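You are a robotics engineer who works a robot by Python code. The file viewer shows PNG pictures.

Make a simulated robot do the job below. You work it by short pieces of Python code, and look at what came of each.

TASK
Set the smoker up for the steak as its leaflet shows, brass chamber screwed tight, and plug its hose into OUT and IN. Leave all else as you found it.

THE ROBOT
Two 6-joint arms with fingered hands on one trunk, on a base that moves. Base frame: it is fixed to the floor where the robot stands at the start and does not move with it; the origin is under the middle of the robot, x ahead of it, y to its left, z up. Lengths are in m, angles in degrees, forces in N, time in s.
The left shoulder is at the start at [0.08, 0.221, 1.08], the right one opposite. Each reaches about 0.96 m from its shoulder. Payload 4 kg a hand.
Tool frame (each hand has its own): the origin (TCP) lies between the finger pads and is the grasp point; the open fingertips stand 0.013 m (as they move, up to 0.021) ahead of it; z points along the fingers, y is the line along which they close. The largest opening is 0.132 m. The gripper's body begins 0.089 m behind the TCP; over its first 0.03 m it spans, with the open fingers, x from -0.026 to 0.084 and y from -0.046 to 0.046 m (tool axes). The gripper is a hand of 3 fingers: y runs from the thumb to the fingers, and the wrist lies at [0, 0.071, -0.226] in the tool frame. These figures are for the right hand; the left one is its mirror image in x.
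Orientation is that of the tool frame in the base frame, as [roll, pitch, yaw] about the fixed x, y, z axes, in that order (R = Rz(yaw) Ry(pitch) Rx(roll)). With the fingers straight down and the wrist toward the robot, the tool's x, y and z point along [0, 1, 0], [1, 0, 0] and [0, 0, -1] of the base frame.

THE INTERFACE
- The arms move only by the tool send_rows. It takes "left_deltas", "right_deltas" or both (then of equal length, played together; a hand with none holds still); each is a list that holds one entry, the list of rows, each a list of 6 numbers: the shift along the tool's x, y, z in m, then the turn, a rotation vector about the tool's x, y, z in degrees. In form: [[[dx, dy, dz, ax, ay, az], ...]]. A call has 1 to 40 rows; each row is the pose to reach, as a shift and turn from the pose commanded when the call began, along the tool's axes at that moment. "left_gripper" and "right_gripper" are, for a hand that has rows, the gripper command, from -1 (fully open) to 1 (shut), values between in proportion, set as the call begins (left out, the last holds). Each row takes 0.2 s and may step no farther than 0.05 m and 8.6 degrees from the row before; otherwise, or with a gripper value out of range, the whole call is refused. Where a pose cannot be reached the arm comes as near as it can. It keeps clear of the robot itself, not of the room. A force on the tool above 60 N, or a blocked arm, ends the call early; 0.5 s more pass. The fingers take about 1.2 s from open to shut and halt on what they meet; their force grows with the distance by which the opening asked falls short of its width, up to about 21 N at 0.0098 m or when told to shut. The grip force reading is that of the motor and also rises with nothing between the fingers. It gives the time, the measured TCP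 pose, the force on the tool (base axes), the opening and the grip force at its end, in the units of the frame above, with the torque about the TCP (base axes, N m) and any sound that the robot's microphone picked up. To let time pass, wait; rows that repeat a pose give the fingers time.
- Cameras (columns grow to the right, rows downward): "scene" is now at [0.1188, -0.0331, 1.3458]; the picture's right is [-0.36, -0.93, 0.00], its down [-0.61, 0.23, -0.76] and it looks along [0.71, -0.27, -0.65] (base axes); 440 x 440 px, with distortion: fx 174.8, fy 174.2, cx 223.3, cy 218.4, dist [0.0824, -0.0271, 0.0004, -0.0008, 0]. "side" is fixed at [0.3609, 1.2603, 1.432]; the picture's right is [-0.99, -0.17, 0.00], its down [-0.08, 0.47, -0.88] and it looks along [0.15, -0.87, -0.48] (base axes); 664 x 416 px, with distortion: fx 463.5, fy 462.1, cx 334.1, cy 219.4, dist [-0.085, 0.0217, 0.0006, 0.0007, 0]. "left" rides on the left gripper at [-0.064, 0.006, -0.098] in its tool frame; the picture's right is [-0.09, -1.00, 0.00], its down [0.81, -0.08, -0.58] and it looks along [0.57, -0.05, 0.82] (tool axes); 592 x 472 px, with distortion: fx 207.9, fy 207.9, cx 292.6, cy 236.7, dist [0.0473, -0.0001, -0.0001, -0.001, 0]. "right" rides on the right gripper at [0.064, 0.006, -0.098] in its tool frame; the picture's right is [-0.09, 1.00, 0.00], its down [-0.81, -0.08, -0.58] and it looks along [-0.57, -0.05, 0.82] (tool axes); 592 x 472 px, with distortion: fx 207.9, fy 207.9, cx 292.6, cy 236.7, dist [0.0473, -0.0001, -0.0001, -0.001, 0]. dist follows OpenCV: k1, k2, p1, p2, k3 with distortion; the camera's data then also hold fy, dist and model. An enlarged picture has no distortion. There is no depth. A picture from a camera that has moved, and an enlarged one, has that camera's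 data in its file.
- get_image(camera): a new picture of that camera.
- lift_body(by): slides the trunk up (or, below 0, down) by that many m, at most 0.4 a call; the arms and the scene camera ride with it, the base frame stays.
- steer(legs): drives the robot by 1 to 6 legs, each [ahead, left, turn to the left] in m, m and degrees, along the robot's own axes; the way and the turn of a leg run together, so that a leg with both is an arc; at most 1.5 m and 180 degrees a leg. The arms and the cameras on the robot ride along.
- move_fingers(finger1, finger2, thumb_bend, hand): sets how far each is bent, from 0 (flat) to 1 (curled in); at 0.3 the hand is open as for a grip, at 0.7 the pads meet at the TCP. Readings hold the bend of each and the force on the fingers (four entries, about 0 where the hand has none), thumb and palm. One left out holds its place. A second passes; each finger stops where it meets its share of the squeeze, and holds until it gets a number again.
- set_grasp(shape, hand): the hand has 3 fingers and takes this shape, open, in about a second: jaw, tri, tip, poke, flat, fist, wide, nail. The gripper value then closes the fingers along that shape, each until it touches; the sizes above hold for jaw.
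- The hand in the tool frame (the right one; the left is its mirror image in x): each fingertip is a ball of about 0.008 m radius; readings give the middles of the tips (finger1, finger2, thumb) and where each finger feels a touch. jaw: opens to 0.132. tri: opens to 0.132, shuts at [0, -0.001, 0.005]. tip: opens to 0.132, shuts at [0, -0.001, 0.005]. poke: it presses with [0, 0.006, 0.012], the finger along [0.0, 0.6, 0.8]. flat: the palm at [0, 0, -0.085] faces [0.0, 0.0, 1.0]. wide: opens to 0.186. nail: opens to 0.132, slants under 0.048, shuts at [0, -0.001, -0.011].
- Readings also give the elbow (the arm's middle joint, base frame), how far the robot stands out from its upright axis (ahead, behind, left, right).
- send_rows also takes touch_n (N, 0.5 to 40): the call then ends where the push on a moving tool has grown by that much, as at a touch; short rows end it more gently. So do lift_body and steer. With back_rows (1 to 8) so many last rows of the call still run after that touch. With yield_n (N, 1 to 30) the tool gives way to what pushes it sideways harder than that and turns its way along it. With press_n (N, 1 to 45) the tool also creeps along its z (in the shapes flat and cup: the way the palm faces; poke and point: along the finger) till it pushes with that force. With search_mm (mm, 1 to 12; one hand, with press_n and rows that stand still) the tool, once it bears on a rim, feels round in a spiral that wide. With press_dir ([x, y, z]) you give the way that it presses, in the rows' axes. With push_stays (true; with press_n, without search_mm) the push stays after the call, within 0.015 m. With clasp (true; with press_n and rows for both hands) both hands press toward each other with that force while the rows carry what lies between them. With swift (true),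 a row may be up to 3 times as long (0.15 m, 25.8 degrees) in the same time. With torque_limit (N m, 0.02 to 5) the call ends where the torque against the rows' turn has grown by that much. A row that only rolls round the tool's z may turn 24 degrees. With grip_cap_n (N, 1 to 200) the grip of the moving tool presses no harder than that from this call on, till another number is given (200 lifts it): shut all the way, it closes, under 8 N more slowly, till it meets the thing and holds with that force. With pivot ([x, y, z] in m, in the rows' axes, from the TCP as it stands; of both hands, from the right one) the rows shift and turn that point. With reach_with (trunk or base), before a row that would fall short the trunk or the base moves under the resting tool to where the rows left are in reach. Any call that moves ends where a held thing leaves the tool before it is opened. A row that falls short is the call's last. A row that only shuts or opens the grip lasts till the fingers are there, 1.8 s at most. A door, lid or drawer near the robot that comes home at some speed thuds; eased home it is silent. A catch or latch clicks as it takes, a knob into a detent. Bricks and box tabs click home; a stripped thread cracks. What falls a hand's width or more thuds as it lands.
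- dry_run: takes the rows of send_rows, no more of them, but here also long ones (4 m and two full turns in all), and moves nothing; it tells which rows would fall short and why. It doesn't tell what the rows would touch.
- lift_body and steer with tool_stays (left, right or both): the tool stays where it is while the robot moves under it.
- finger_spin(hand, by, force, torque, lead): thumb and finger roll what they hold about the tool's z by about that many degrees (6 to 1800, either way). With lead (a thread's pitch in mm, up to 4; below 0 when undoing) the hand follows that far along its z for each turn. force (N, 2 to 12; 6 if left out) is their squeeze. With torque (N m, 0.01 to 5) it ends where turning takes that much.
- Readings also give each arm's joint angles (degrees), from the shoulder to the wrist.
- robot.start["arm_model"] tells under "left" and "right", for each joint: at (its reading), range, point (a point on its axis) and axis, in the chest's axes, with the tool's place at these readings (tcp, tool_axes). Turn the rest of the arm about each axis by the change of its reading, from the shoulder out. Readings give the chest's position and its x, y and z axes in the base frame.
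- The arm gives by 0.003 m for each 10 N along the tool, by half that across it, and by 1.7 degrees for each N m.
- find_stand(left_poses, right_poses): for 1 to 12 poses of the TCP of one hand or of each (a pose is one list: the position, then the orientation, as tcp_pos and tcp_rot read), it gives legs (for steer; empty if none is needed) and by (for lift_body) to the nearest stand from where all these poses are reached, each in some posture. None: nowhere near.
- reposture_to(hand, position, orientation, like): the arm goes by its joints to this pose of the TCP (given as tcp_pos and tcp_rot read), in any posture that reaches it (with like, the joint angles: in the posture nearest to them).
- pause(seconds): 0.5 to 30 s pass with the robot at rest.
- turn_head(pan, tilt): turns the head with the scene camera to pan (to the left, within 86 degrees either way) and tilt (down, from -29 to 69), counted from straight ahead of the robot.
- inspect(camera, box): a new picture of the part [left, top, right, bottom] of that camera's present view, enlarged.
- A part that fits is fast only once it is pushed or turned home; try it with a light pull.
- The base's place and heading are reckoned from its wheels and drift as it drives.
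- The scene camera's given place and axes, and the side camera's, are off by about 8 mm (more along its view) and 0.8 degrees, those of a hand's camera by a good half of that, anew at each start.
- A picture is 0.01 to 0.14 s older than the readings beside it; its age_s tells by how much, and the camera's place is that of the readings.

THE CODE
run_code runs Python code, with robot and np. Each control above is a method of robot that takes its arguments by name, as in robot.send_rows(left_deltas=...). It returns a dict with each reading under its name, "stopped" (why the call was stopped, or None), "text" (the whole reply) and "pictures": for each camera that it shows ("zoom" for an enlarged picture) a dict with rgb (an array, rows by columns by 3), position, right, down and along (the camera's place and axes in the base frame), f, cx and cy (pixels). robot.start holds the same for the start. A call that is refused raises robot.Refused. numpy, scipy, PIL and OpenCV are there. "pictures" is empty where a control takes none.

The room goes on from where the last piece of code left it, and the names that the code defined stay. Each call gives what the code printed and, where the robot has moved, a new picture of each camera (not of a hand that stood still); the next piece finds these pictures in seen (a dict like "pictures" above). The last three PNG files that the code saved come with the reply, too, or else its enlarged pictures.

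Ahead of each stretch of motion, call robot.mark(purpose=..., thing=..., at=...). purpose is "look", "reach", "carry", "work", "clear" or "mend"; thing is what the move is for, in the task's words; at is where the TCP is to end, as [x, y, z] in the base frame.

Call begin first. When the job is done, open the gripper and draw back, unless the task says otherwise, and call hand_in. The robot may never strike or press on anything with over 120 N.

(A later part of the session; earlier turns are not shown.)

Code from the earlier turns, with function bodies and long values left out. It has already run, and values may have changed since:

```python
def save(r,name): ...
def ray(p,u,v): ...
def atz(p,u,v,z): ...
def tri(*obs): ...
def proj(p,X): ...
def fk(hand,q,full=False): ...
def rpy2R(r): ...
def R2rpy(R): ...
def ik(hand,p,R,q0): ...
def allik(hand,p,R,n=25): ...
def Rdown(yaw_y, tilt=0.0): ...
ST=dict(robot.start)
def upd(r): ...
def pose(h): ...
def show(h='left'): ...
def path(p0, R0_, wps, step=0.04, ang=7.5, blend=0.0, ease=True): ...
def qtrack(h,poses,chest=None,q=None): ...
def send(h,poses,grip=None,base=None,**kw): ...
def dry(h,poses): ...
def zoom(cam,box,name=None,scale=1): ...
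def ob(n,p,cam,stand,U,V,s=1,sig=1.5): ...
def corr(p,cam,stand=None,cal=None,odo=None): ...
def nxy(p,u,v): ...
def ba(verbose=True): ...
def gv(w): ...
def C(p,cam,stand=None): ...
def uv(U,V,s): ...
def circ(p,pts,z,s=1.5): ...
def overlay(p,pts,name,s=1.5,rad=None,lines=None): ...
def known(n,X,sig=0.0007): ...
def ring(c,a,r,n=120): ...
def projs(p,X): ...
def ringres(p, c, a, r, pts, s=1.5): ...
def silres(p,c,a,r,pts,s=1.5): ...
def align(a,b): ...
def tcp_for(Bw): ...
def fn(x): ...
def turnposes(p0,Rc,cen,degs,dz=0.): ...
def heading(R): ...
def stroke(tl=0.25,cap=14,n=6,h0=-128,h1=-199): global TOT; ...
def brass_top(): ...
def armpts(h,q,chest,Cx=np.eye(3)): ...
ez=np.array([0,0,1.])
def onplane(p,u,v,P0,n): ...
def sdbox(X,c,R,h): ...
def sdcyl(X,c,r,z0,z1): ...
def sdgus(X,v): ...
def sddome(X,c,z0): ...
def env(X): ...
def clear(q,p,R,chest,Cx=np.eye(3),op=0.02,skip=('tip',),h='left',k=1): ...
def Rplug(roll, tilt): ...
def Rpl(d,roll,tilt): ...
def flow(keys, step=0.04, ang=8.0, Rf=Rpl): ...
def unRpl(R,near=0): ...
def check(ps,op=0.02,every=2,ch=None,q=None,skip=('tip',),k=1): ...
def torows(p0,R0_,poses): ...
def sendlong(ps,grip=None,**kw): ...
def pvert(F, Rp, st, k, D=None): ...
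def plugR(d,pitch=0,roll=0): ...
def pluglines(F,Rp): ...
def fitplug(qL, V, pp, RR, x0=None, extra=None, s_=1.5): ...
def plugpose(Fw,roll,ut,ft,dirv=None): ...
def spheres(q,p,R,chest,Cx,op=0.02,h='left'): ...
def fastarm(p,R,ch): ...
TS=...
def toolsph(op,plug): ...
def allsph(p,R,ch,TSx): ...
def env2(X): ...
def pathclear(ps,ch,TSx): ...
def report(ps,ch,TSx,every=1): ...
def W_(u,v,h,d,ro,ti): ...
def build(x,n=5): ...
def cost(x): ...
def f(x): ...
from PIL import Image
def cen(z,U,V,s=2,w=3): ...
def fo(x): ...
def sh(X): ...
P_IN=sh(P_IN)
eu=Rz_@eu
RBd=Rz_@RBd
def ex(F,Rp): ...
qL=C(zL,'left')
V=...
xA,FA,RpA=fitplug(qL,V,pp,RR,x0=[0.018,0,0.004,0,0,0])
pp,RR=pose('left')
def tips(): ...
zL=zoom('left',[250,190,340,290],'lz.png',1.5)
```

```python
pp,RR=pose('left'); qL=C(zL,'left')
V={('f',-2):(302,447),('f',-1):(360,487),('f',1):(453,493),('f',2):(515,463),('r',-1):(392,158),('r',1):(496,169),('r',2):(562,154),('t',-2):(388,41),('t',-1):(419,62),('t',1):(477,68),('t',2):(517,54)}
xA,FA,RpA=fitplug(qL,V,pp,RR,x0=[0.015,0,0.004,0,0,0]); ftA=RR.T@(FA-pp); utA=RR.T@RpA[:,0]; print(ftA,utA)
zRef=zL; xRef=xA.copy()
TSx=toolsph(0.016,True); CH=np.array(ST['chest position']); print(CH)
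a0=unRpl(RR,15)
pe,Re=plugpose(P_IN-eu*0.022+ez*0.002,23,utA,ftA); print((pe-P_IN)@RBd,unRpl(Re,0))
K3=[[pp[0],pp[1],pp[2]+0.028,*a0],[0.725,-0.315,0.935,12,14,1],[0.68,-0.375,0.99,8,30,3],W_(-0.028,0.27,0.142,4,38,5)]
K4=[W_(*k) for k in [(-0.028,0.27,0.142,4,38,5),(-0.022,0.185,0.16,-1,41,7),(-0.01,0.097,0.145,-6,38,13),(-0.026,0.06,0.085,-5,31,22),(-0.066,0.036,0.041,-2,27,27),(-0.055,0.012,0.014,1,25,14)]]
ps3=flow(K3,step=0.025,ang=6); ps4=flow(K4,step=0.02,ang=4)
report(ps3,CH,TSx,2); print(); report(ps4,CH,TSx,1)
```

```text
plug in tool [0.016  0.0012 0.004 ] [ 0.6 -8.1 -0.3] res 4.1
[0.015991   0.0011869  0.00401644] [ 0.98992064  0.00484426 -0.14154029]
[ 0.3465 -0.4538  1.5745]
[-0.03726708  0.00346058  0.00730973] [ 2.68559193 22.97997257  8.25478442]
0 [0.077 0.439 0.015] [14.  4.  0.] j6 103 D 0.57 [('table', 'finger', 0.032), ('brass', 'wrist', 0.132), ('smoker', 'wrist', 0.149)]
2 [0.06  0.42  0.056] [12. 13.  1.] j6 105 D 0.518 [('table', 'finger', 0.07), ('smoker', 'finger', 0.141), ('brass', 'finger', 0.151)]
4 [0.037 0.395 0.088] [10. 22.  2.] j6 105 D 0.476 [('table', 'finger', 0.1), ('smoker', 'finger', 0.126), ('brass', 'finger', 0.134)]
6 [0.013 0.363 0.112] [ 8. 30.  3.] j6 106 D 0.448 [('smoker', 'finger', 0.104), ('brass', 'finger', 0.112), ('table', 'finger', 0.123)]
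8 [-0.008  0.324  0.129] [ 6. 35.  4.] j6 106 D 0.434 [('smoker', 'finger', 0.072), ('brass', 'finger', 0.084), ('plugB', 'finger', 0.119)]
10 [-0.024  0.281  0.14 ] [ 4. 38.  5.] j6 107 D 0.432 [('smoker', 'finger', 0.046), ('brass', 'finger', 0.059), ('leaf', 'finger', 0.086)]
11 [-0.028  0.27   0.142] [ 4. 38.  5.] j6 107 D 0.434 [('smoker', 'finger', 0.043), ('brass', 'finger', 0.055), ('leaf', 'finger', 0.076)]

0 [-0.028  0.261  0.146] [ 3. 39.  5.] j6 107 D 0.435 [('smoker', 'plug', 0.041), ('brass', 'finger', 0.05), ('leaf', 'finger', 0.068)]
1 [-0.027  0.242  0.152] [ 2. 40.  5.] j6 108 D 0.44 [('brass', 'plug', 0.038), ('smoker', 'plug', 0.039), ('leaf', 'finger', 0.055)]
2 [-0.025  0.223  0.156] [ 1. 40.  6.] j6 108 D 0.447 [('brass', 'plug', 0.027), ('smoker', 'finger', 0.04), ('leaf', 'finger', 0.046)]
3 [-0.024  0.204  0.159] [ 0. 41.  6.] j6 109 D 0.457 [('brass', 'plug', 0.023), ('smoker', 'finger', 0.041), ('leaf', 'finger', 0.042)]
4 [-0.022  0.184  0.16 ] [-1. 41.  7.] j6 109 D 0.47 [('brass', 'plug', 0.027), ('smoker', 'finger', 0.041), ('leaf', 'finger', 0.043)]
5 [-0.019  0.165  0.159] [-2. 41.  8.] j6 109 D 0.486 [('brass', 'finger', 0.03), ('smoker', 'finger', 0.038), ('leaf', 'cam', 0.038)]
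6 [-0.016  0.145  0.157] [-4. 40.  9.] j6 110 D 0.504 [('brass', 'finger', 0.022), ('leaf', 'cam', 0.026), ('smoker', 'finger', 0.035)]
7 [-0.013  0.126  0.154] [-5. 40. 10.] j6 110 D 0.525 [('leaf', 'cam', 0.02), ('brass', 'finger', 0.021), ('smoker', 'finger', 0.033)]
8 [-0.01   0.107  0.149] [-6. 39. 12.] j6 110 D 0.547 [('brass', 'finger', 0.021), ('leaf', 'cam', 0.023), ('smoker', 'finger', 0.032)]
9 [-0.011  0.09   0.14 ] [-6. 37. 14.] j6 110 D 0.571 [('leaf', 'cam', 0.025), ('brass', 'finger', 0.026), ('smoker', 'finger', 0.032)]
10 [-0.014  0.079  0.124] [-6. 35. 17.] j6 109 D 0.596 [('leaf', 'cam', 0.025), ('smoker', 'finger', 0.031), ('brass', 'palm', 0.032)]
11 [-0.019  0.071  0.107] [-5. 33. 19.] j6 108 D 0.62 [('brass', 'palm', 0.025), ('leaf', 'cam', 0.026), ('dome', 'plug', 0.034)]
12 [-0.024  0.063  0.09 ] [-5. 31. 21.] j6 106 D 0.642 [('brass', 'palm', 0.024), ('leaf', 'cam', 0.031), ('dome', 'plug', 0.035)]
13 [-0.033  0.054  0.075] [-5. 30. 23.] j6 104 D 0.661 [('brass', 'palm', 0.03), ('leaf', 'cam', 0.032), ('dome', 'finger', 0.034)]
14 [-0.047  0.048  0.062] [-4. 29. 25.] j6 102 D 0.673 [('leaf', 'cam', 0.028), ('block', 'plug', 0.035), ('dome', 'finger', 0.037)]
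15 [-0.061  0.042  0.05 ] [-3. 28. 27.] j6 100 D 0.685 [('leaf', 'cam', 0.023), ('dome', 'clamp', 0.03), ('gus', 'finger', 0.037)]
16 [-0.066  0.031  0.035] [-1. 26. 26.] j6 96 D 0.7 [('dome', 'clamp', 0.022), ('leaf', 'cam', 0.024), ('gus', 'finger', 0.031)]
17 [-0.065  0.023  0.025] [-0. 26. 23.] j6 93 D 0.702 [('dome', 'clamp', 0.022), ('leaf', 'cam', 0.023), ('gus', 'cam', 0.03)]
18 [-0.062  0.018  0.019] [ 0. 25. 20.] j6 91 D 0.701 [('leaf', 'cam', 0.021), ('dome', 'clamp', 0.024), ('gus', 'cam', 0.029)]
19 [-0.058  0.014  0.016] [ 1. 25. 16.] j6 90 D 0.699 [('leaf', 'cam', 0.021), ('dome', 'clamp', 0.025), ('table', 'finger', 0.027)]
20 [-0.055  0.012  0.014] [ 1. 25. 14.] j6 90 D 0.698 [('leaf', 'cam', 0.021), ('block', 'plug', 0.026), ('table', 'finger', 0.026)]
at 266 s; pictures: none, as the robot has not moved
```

```python
pp,RR=pose('left')
ps=[(pp+[0,0,h_],RR) for h_ in (0.005,0.013)]+ps3
check(ps,op=0.016,every=4,k=1)
robot.mark(purpose='carry',thing='hose plug to IN',at=[0.667,-0.736,0.882])
r=send('left',ps); tips(); print(r.get('heard'))
zL=zoom('left',[250,190,340,290],'lz.png',1.5)
zS=zoom('side',[305,65,395,150],'sz.png',1.4)
zC=zoom('scene',[205,235,285,315],'cz.png',1.8)
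```

```text
0 [ 0.745 -0.29   0.858] [-19  -1  78 -31 -99 -56] 0.0 [(0.011, 'table', 'finger')]
4 [ 0.726 -0.313  0.932] [ -17   -9  100  -23 -105  -64] 0.0 [(0.08, 'table', 'finger')]
8 [ 0.681 -0.373  0.989] [ -18  -16  115   -8 -105  -67] 0.0 [(0.103, 'smoker', 'finger')]
12 [ 0.647 -0.456  1.017] [ -31  -16  118    0 -106  -58] 0.0 [(0.058, 'brass', 'finger')]
13 [ 0.644 -0.467  1.019] [ -33  -16  118    1 -107  -56] 0.0 [(0.053, 'brass', 'finger')]
worst (0.011, 'table', 'finger')
t 269.8 stop None | left p [0.6464, -0.4675, 1.0205] r [141.6, 3.8, 0.7] F [-0.4, -0.4, -0.1] T [0.05, -0.04, -0.01] open 0.014 grip 19.8 q [-32.4, -15.8, 0.0, 118.5, 0.7, -106.7, -56.5]
[9.0, 10.1, 0.0, 0.1, 19.0, 0.1]
[-0.0119, 0.0129, 0.005] [-0.0001 -0.0054  0.0003]
[0.0113, 0.0136, 0.004] [ 0.0009 -0.0057 -0.0002]
[-0.0011, -0.0148, 0.0035] [0.0009 0.0052 0.0006]
None
at 271 s; pictures: scene, left, side, lz.png, sz.png, cz.png
```

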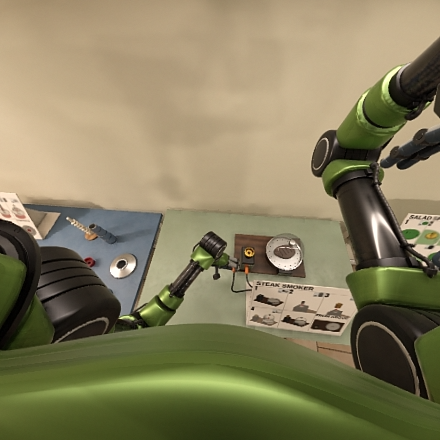

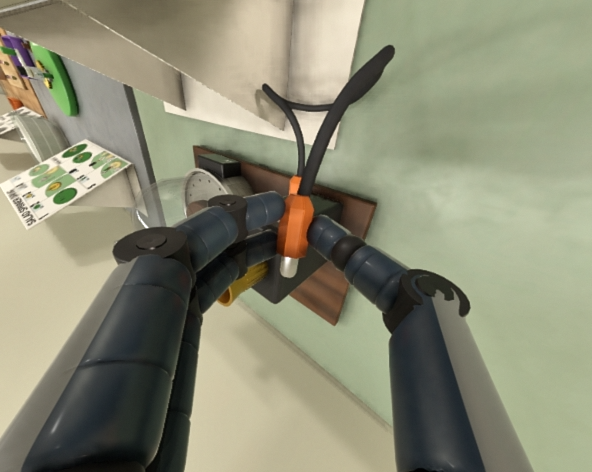

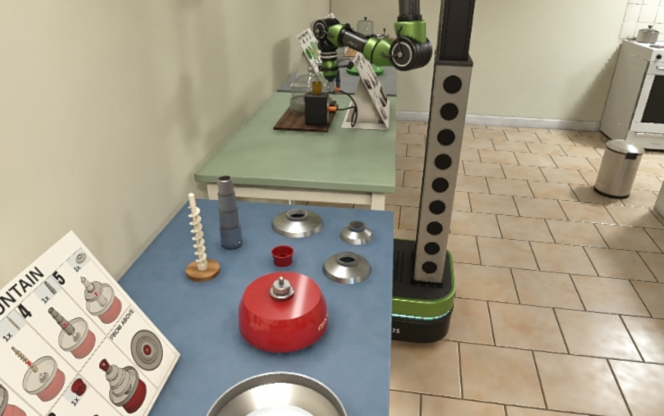

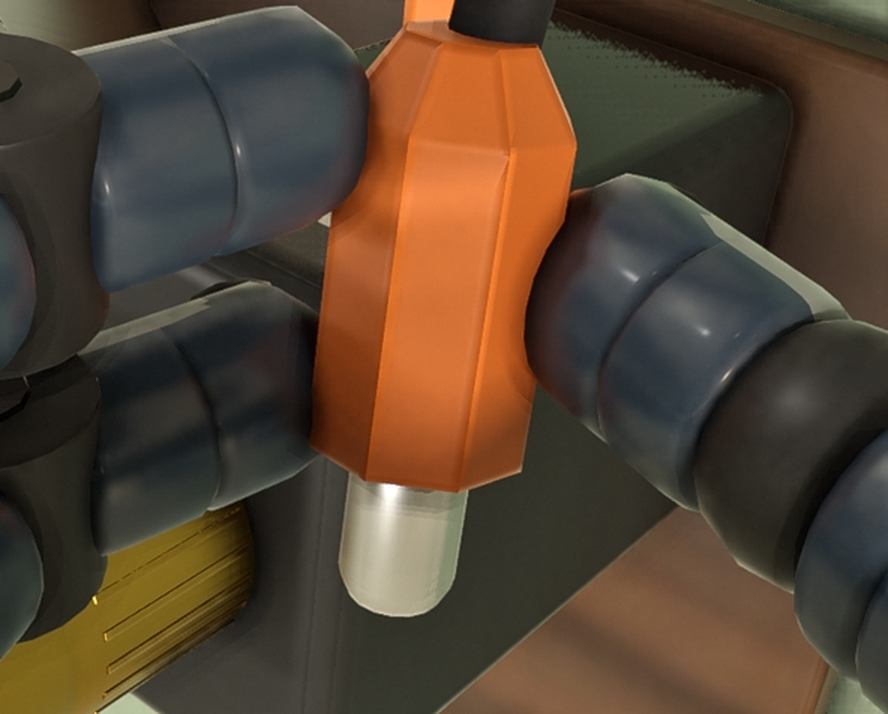

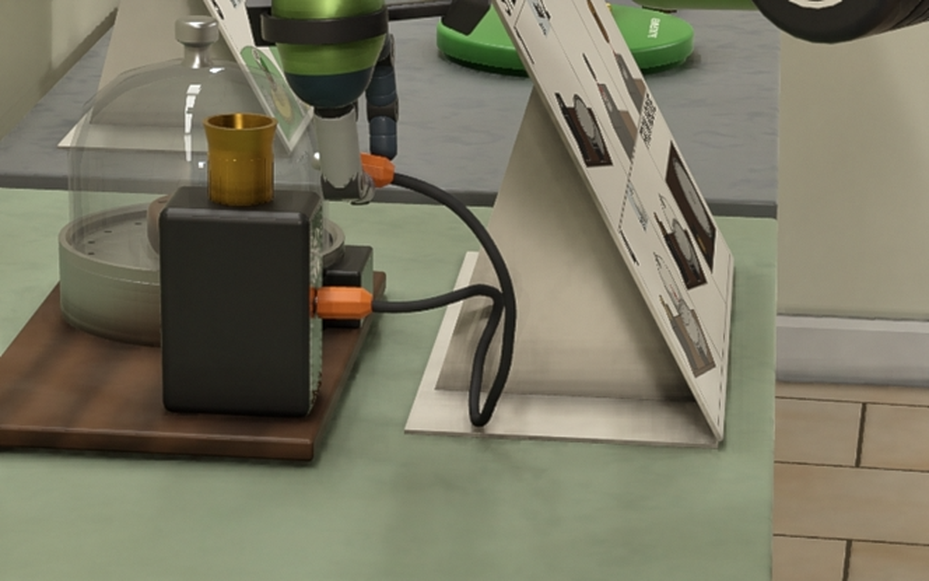

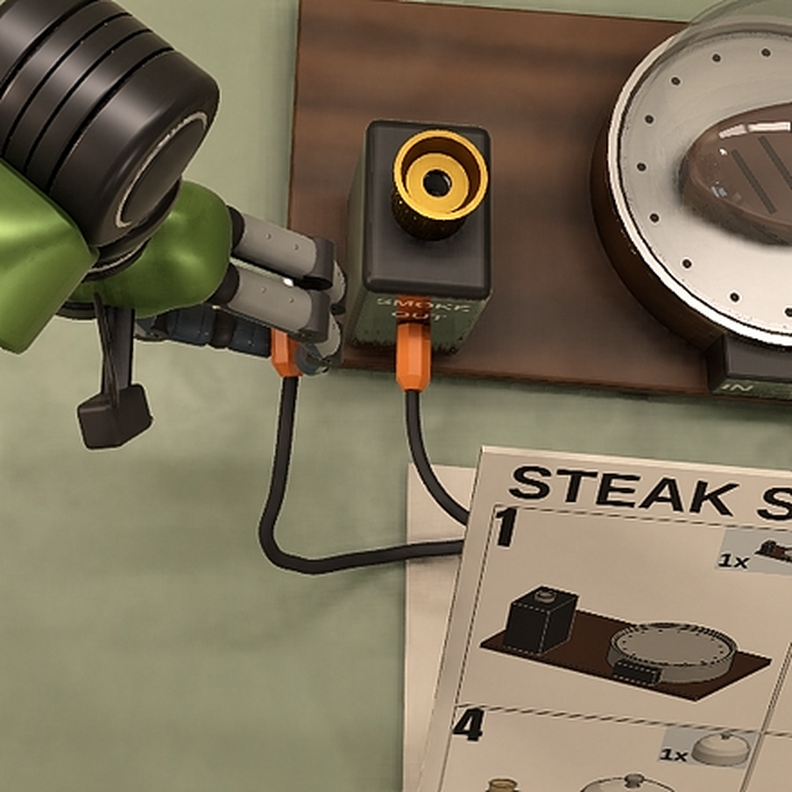

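```python
pp,RR=pose('left'); qL=C(zL,'left')
V={('f',-2):(310,443),('f',-1):(365,480),('f',1):(458,492),('f',2):(522,472),('r',-1):(408,143),('r',1):(510,155),('r',2):(576,147),('t',-2):(408,27),('t',-1):(440,42),('t',1):(501,50),('t',2):(538,42)}
xA,FA,RpA=fitplug(qL,V,pp,RR,x0=xRef)
zL2=zoom('left',[250,190,340,290],'lz.png',1.5)
```

```text
plug in tool [0.0138 0.0006 0.0045] [  3.9 -12.   -1.8] res 2.3
at 274 s; pictures: lz.png
```

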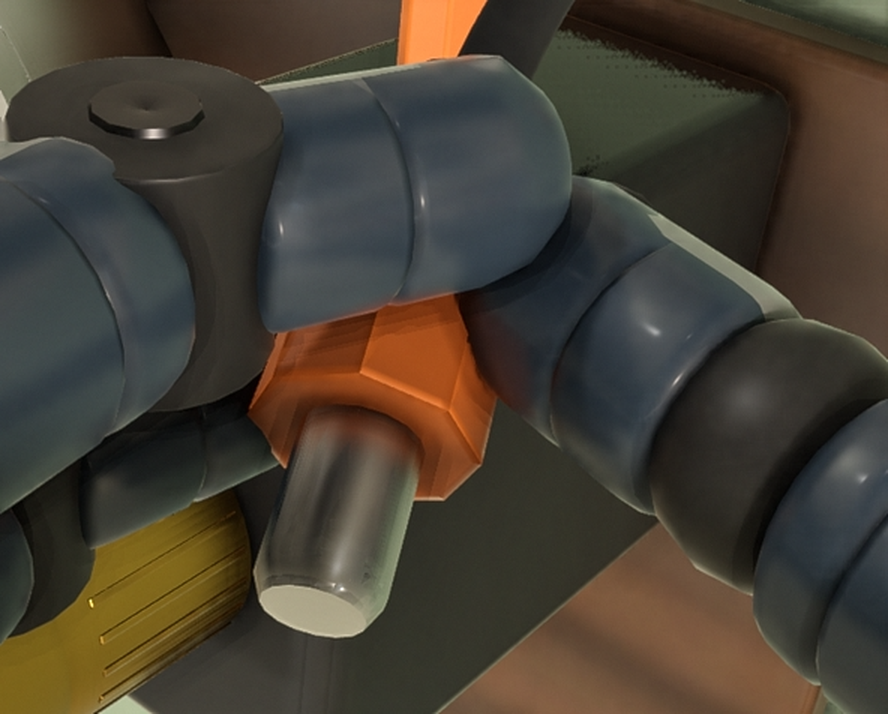

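```python
r=robot.get_image(camera='left'); Image.fromarray(r['pictures']['left']['rgb']).save('l_now.png')
zS=zoom('side',[305,65,395,150],'sz.png',1.4)
def toolsphN(op,ft,ut,plug=False):
    S=list(TS); e=op/2; z0=ft[2]
    for x_,sg in ((-0.012,1),(0.012,1),(0,-1)):
        for y_,z_,r_ in ((e+0.008,z0,0.009),(e+0.028,z0-0.005,0.010),(e*.7+0.05,-0.04,0.013),(e*.3+0.04,-0.065,0.013)): S.append(('finger',np.array([x_,sg*y_,z_]),r_))
    if plug: S+=[('plug',ft+ut*0.010,0.005),('plug',ft-ut*0.008,0.009)]
    return S
for z0 in (0.004,-0.011):
  ft=np.array([0.0158,0,z0])
  for lean in (3,6):
    ut=np.array([np.cos(np.radians(lean)),0,-np.sin(np.radians(lean))]); T_=toolsphN(0.016,ft,ut)
    for roll in (23,28,33):
        ps=[plugpose(P_IN-eu*g,roll,ut,ft) for g in (0.017,0.008,0.002)]
        Dm,j6,D,en,sn=pathclear(ps,CH,T_)
        print(z0,lean,roll,'D',D.max().round(3),{k:Dm[en.index(k)].min(1).round(3).tolist() for k in ('leaf','dome','plate','table')},sn[Dm[en.index('leaf'),0].argmin()],sn[Dm[en.index('dome'),2].argmin()])
```

```text
0.004 3 23 D 0.708 {'leaf': [0.004, 0.013, 0.019], 'dome': [0.024, 0.017, 0.012], 'plate': [0.027, 0.018, 0.012], 'table': [0.013, 0.013, 0.013]} wrist clamp
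0.004 3 28 D 0.695 {'leaf': [0.003, 0.01, 0.015], 'dome': [0.028, 0.021, 0.015], 'plate': [0.027, 0.018, 0.012], 'table': [0.01, 0.01, 0.01]} fore finger
0.004 3 33 D 0.685 {'leaf': [-0.002, 0.006, 0.011], 'dome': [0.03, 0.021, 0.015], 'plate': [0.027, 0.018, 0.012], 'table': [0.007, 0.007, 0.007]} fore finger
0.004 6 23 D 0.712 {'leaf': [0.016, 0.025, 0.03], 'dome': [0.018, 0.01, 0.006], 'plate': [0.027, 0.018, 0.012], 'table': [0.014, 0.014, 0.014]} wrist clamp
0.004 6 28 D 0.7 {'leaf': [0.013, 0.02, 0.026], 'dome': [0.022, 0.015, 0.009], 'plate': [0.027, 0.018, 0.012], 'table': [0.011, 0.011, 0.011]} fore palm
0.004 6 33 D 0.689 {'leaf': [0.009, 0.016, 0.021], 'dome': [0.025, 0.017, 0.011], 'plate': [0.027, 0.018, 0.012], 'table': [0.008, 0.008, 0.008]} fore finger
-0.011 3 23 D 0.72 {'leaf': [0.002, 0.011, 0.017], 'dome': [0.019, 0.011, 0.006], 'plate': [0.027, 0.018, 0.012], 'table': [0.013, 0.013, 0.013]} wrist clamp
-0.011 3 28 D 0.709 {'leaf': [-0.001, 0.007, 0.012], 'dome': [0.021, 0.014, 0.009], 'plate': [0.027, 0.018, 0.012], 'table': [0.01, 0.01, 0.01]} fore clamp
-0.011 3 33 D 0.699 {'leaf': [-0.005, 0.003, 0.009], 'dome': [0.025, 0.017, 0.012], 'plate': [0.027, 0.018, 0.012], 'table': [0.007, 0.007, 0.007]} fore palm
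-0.011 6 23 D 0.724 {'leaf': [0.014, 0.023, 0.029], 'dome': [0.013, 0.005, 0.0], 'plate': [0.027, 0.018, 0.012], 'table': [0.014, 0.014, 0.014]} wrist clamp
-0.011 6 28 D 0.712 {'leaf': [0.009, 0.017, 0.023], 'dome': [0.016, 0.008, 0.004], 'plate': [0.027, 0.018, 0.012], 'table': [0.011, 0.011, 0.011]} fore clamp
-0.011 6 33 D 0.703 {'leaf': [0.006, 0.014, 0.018], 'dome': [0.019, 0.012, 0.007], 'plate': [0.027, 0.018, 0.012], 'table': [0.008, 0.008, 0.008]} fore palm
at 277 s; pictures: l_now.png, sz.png
```

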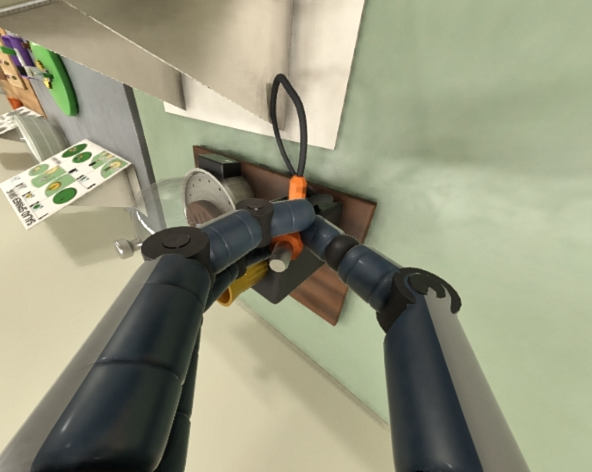

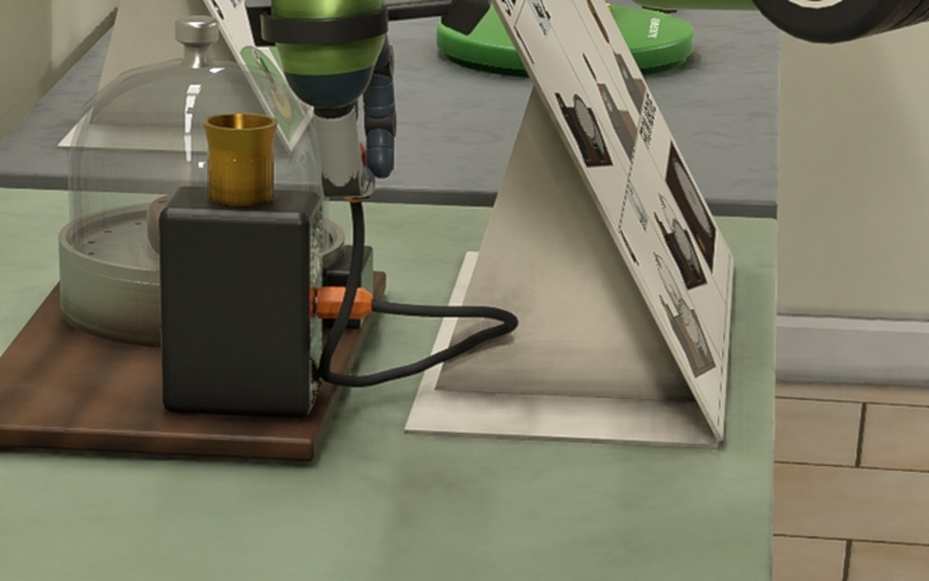

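```python
pp,RR=pose('left'); a0=unRpl(RR,3)
K5=[[*pp,*a0],[0.668,-0.39,0.995,14,28,10],[0.705,-0.325,0.94,24,15,18],[0.735,-0.29,0.888,28,6,24]]
ps=flow(K5,step=0.02,ang=6); print(len(ps)); check(ps,op=0.016,every=3,k=1)
robot.mark(purpose='mend',thing='hose plug (tipped again; lay down to grip lower)',at=[0.735,-0.29,0.888])
r=send('left',ps); tips(); print(r.get('heard'))
zS=zoom('side',[275,100,365,165],'sz.png',1.4)
```

```text
14
0 [ 0.648 -0.458  1.019] [ -31  -16  118    0 -107  -57] 0.0 [(0.056, 'brass', 'finger')]
3 [ 0.662 -0.406  1.002] [ -24  -15  116   -4 -112  -61] 0.0 [(0.08, 'smoker', 'finger')]
6 [ 0.682 -0.36   0.975] [ -17  -11  108   -9 -115  -64] 0.015 [(0.11, 'smoker', 'finger')]
7 [ 0.69  -0.347  0.963] [ -15   -9  104  -11 -115  -65] 0.028 [(0.107, 'table', 'finger')]
8 [ 0.698 -0.335  0.951] [ -13   -7   99  -12 -115  -66] 0.037 [(0.096, 'table', 'finger')]
9 [ 0.706 -0.323  0.938] [ -11   -4   94  -13 -115  -66] 0.041 [(0.084, 'table', 'finger')]
10 [ 0.714 -0.313  0.924] [ -10   -1   88  -15 -115  -67] 0.038 [(0.072, 'table', 'finger')]
11 [ 0.723 -0.303  0.91 ] [  -9    2   82  -16 -115  -67] 0.026 [(0.059, 'table', 'finger')]
12 [ 0.731 -0.294  0.896] [  -8    6   74  -17 -115  -66] 0.003 [(0.045, 'table', 'finger')]
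13 [ 0.735 -0.29   0.888] [  -8    8   70  -18 -114  -66] 0.0 [(0.038, 'table', 'finger')]
worst (0.038, 'table', 'finger')
t 279.4 stop None | left p [0.678, -0.3593, 0.9711] r [156.6, 11.7, 13.6] F [-0.2, 0.2, 0.5] T [0.03, -0.01, -0.04] open 0.0084 grip 20.6 q [-16.9, -11.5, 0.0, 108.4, -9.3, -114.9, -63.5]
[0.0, 14.3, 0.0, 0.0, 14.8, 0.0]
[-0.012, -0.0007, -0.0018] None
[0.0117, 0.0141, 0.0048] [-0.0027 -0.0045 -0.0009]
[-0.0002, -0.0106, 0.0029] [0.0018 0.0048 0.0009]
None
at 280 s; pictures: scene, left, side, sz.png
```

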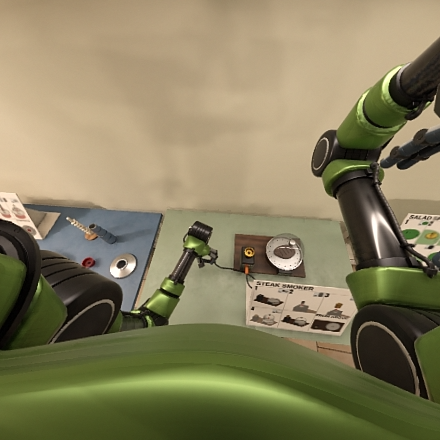

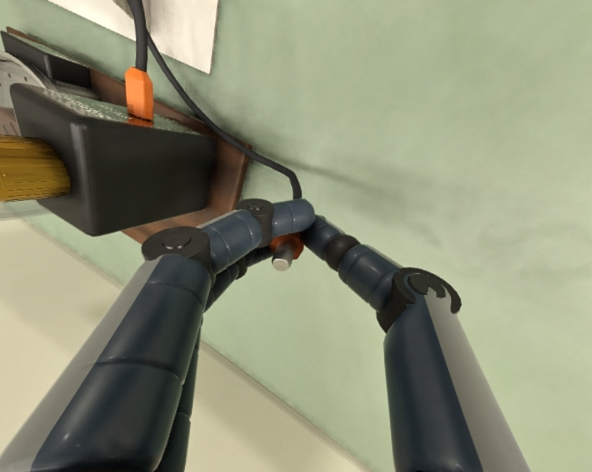

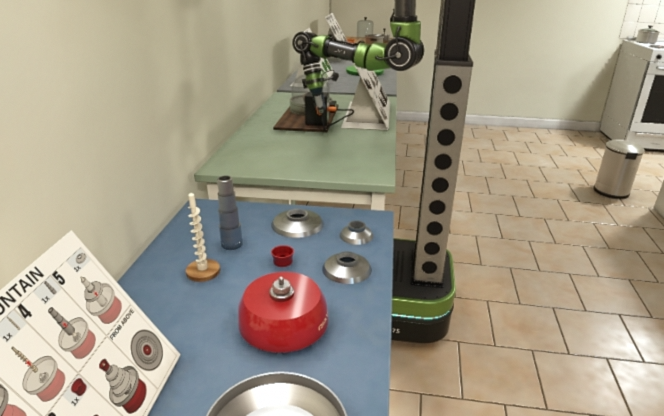

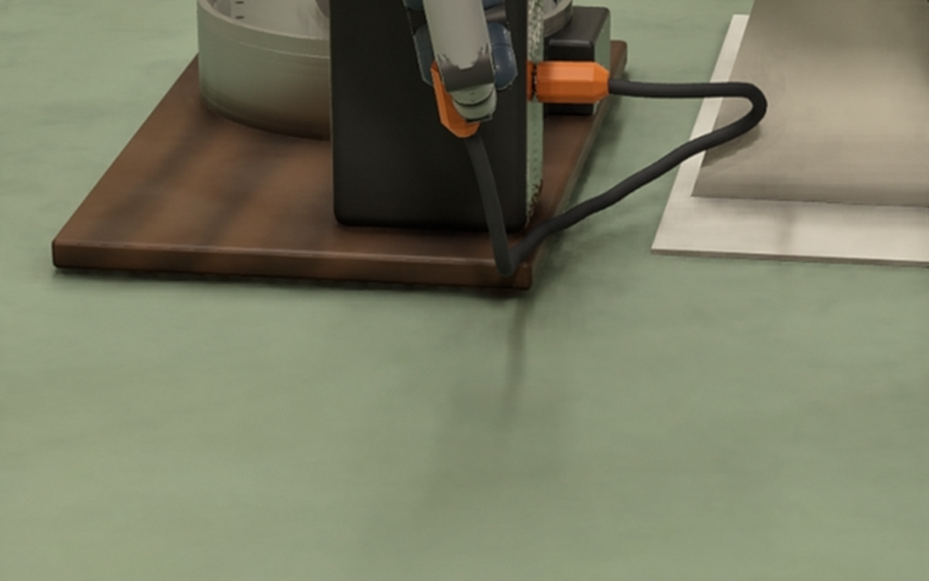

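```python
pp,RR=pose('left'); a0=unRpl(RR,10); print(a0)
K5=[[*pp,*a0],[0.715,-0.335,0.94,12,20,12],[0.748,-0.312,0.905,12,14,15],[0.768,-0.30,0.878,14,9,17]]
ps=flow(K5,step=0.016,ang=6); print(len(ps)); check(ps,op=0.016,every=1,k=1); _=dry('left',ps)
```

```text
[18.61508024 22.88584006 12.71574902]
10
0 [ 0.684 -0.356  0.967] [ -16  -11  107  -10 -114  -65] 0.0 [(0.109, 'table', 'finger')]
1 [ 0.695 -0.348  0.958] [ -15   -9  104  -12 -112  -69] 0.0 [(0.101, 'table', 'finger')]
2 [ 0.706 -0.341  0.949] [ -14   -7  101  -14 -110  -72] 0.0 [(0.092, 'table', 'finger')]
3 [ 0.716 -0.334  0.939] [ -14   -5   97  -15 -109  -73] 0.0 [(0.083, 'table', 'finger')]
4 [ 0.726 -0.327  0.929] [ -13   -3   93  -16 -108  -74] 0.0 [(0.073, 'table', 'finger')]
5 [ 0.736 -0.32   0.919] [ -12   -1   89  -18 -107  -74] 0.0 [(0.064, 'table', 'finger')]
6 [ 0.746 -0.314  0.908] [ -12    2   84  -19 -107  -75] 0.0 [(0.054, 'table', 'finger')]
7 [ 0.755 -0.308  0.896] [ -12    5   78  -21 -106  -75] 0.0 [(0.044, 'table', 'finger')]
8 [ 0.764 -0.302  0.884] [ -11    8   72  -22 -105  -73] 0.0 [(0.033, 'table', 'finger')]
9 [ 0.768 -0.3    0.878] [ -11    9   69  -23 -104  -72] 0.0 [(0.027, 'table', 'finger')]
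worst (0.027, 'table', 'finger')
every row is in reach
left fingertips at the last pose, as now bent (base frame): [[0.759, -0.3, 0.882], [0.784, -0.311, 0.872], [0.767, -0.289, 0.874]]
at 280 s; pictures: scene, side
```

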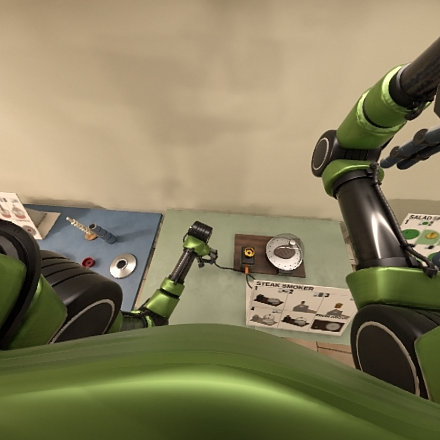

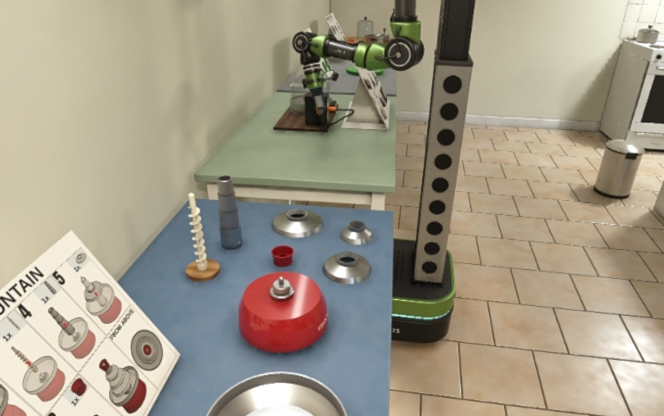

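```python
robot.mark(purpose='mend',thing='hose plug (lay down to grip lower)',at=[0.768,-0.30,0.878])
r=send('left',ps); tips(); print(r.get('heard'))
zS=zoom('side',[270,100,365,165],'sz.png',1.4)
zC=zoom('scene',[185,228,265,308],'cz.png',1.8)
```

```text
t 282.9 stop None | left p [0.7684, -0.3009, 0.8777] r [170.6, 16.9, 11.3] F [0.5, -0.9, 1.2] T [-0.1, 0.05, 0.03] open 0.0083 grip 19.9 q [-11.5, 9.0, 0.0, 69.2, -22.5, -104.5, -72.2]
[0.0, 15.2, 0.1, 0.0, 15.1, 0.0]
[-0.0124, -0.0019, -0.0014] None
[0.0122, 0.0145, 0.0037] [-0.003  -0.0055  0.0001]
[-0.0002, -0.0106, 0.0029] [0.0024 0.0044 0.0013]
None
at 283 s; pictures: scene, left, side, sz.png, cz.png
```

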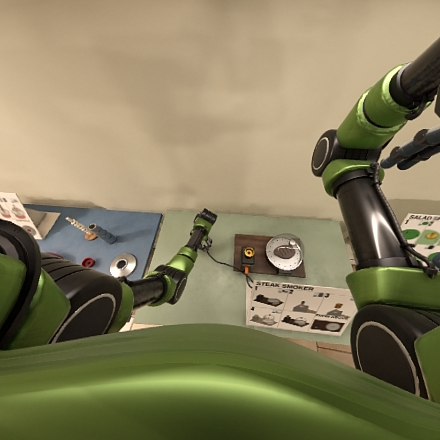

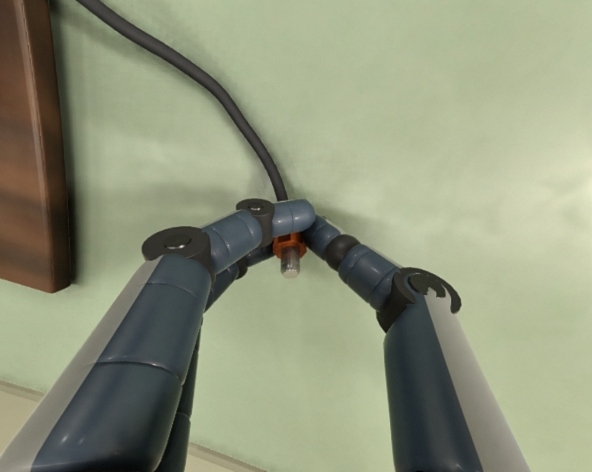

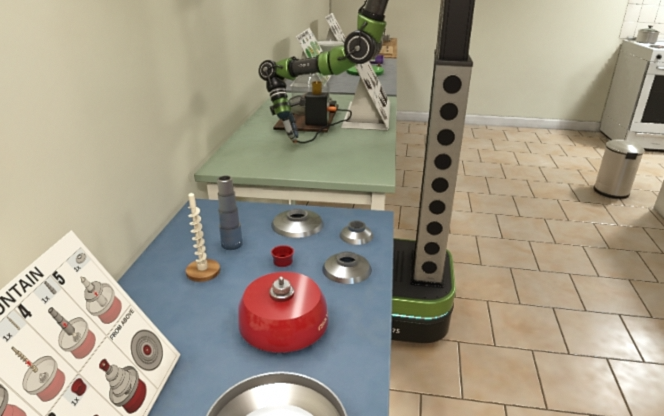

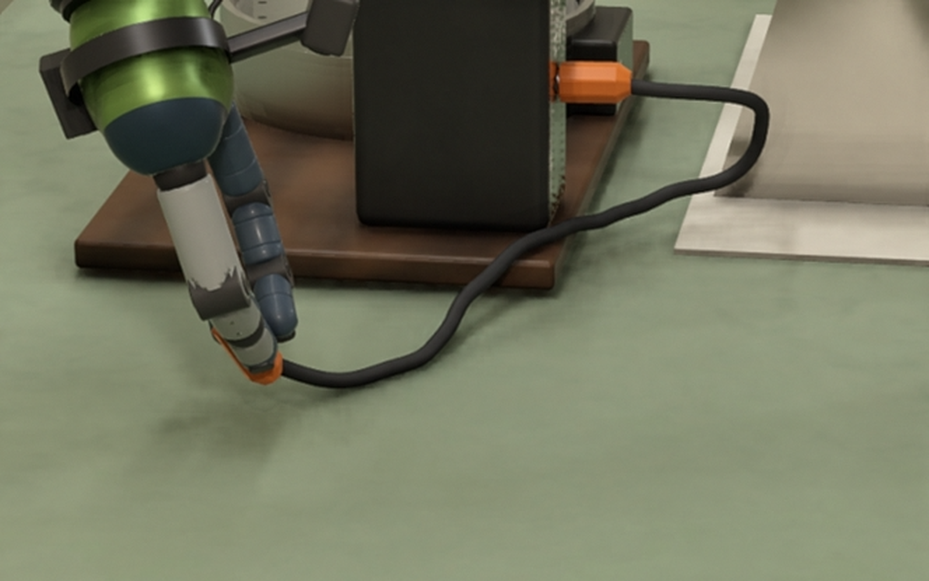

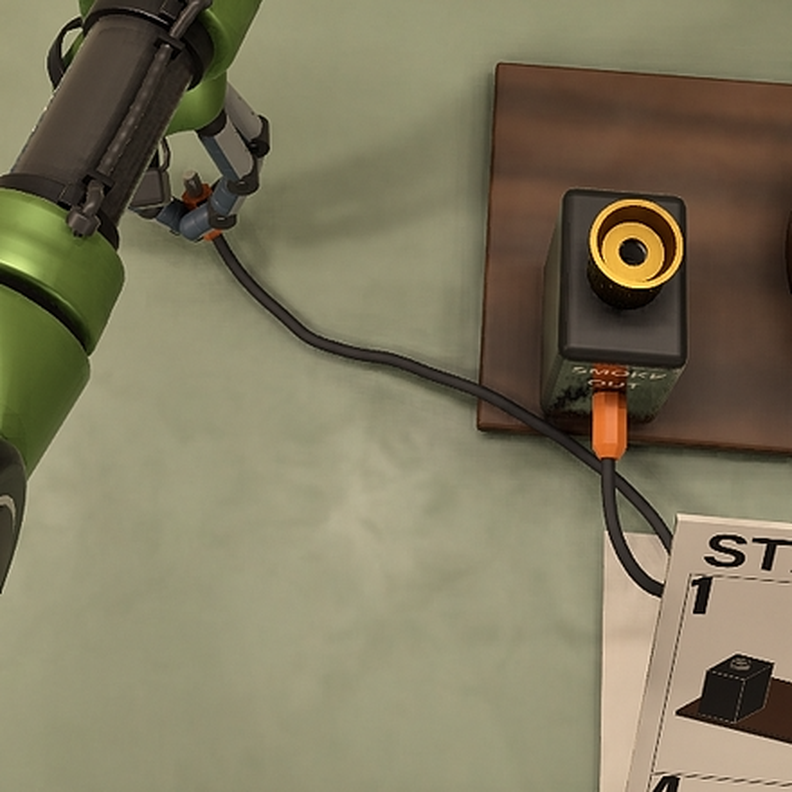

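```python
r=upd(robot.set_grasp(shape='jaw',hand='left')); show(); print(r.get('heard'),ST['left_fingertips'])
p=robot.get_image(camera='left'); Image.fromarray(p['pictures']['left']['rgb']).save('l_now.png')
zS=zoom('side',[270,100,365,165],'sz.png',1.4)
zC=zoom('scene',[185,228,265,308],'cz.png',1.8)
```

```text
t 283.8 stop None | left p [0.7685, -0.3006, 0.8775] r [170.8, 16.8, 11.2] F [0.8, 0.1, -1.2] T [0.01, 0.02, 0.02] open 0.1315 grip 0.0 q [-11.5, 9.0, 0.0, 69.3, -22.7, -104.4, -72.1]
None [[-0.0119, 0.0679, 0.0085], [0.0118, 0.0658, 0.0082], [0.0005, -0.0727, 0.0059]]
at 284 s; pictures: scene, left, side, l_now.png, sz.png, cz.png
```

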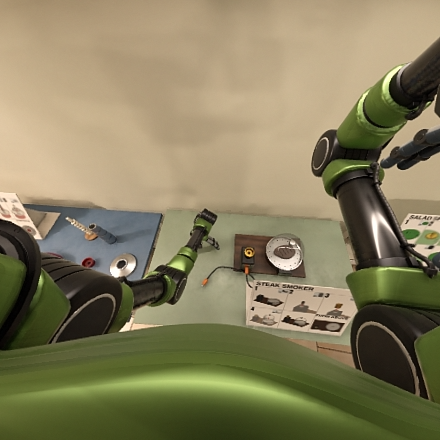

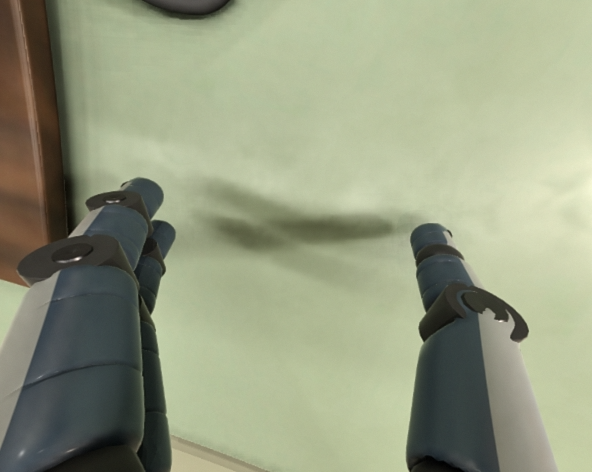

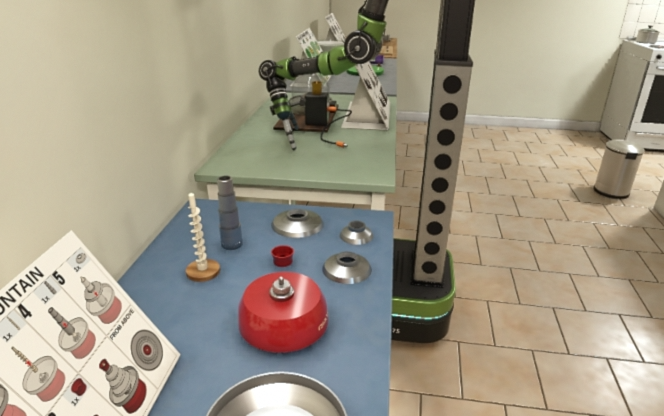

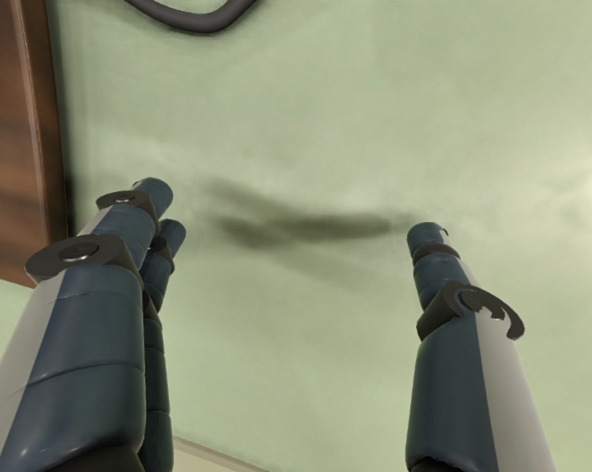

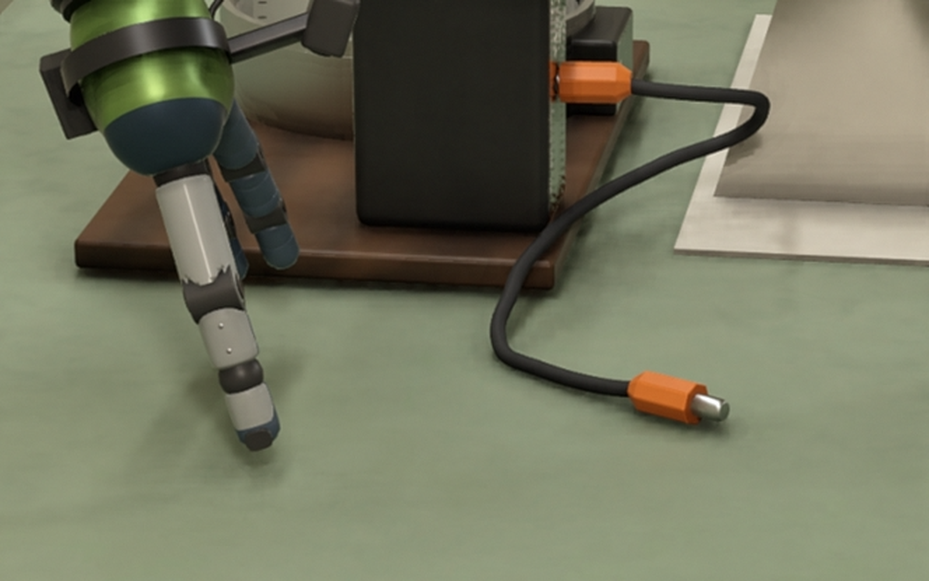

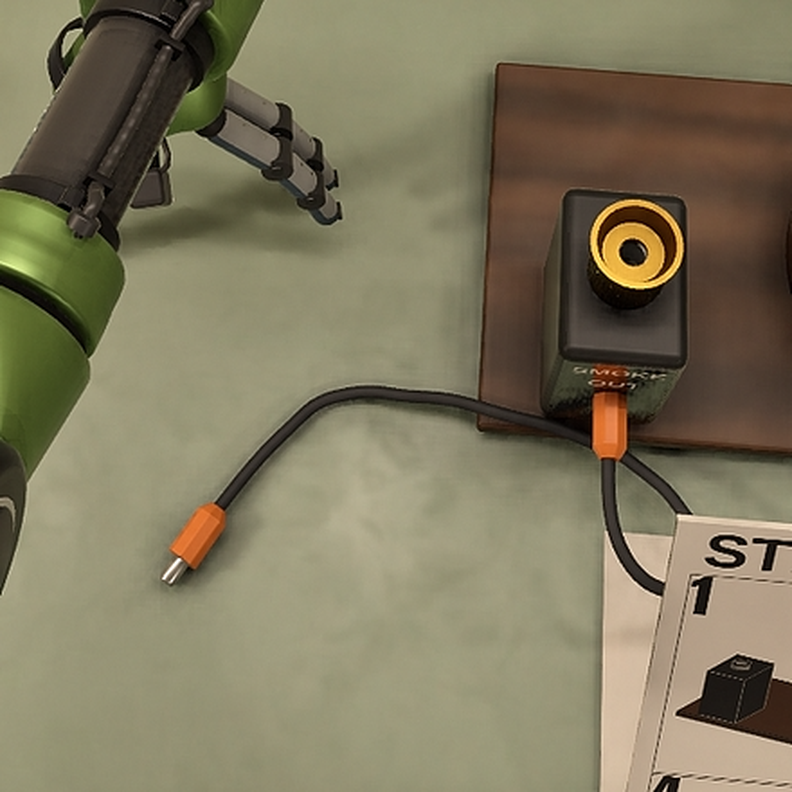

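```python
print(robot.start['pictures'].keys())
im=np.asarray(robot.start['pictures']['scene']['rgb']); Image.fromarray(im).resize((880,880),Image.LANCZOS).save('s0.png')
im=np.asarray(robot.start['pictures']['side']['rgb']); Image.fromarray(im[90:190,280:420]).resize((980,700),Image.LANCZOS).save('s1.png')
pics=[k for k,v in globals().items() if isinstance(v,dict) and 'rgb' in v]; print(pics)
zR=zoom('right',[250,0,330,90],'rz.png',1.5)
```

```text
dict_keys(['scene', 'right', 'left', 'side'])
['z', 'z2', 'z3', 'r1', 's1', 'S0', 'D0', 'R0', 'S1', 'L1', 'R1', 'S1a', 'S1b', 'S1c', 'D1a', 'L1a', 'L1b', 'LF', 'cam', 'q0', 'S2', 'L2', 'R2', 'L2a', 'S2a', 'S2b', 'R2a', 'L2b', 'L3a', 'L3', 'L3b', 'D3', 'S3', 'D3b', 'L4', 'D4', 'L5', 'L6', 'D6', 'L6f', 'L6b', 'qL', 'qD', 'L7', 'D7', 'q7', 'L8', 'D8', 'L9', 'D9', 'L10', 'L11', 'L12', 'D12', 'L13', 'D13', 'L14', 'D14', 'L15', 'D15', 'L16', 'D16', 'L17', 'D17', 'L18', 'D18', 'L18f', 'L18p', 'D18p', 'R18', 'qS', 'qa', 'Da', 'Sa', 'Db', 'L19f', 'L19', 'D19', 'L19p', 'L19q', 'D19d', 'L20', 'D20', 'L21', 'D21', 'L22', 'D22', 'L23', 'D23', 'R23', 'qb', 'qc', 'qd', 'L24', 'D24', 'D24b', 'R24', 'L24b', 'L25', 'D25', 'D25b', 'L26', 'D26', 'L27', 'D27', 'L28', 'D28', 'L29', 'D29', 'D29b', 'L29f', 'D29z', 'L30', 'D30', 'L31', 'D31', 'L32', 'D32', 'L33', 'L34', 'D34', 'L34b', 'L35', 'D35', 'S35', 'L36', 'D36', 'L37', 'D37', 'D37f', 'L38', 'D38', 'L39f', 'L39', 'L39b', 'S39', 'D39', 'L40', 'D40', 'L41', 'D41', 'zL', 'zS', 'zC', 'qC', 'zB0', 'zB1', 'q1', 'zRef', 'zL2']
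at 284 s; pictures: s0.png, s1.png, rz.png
```

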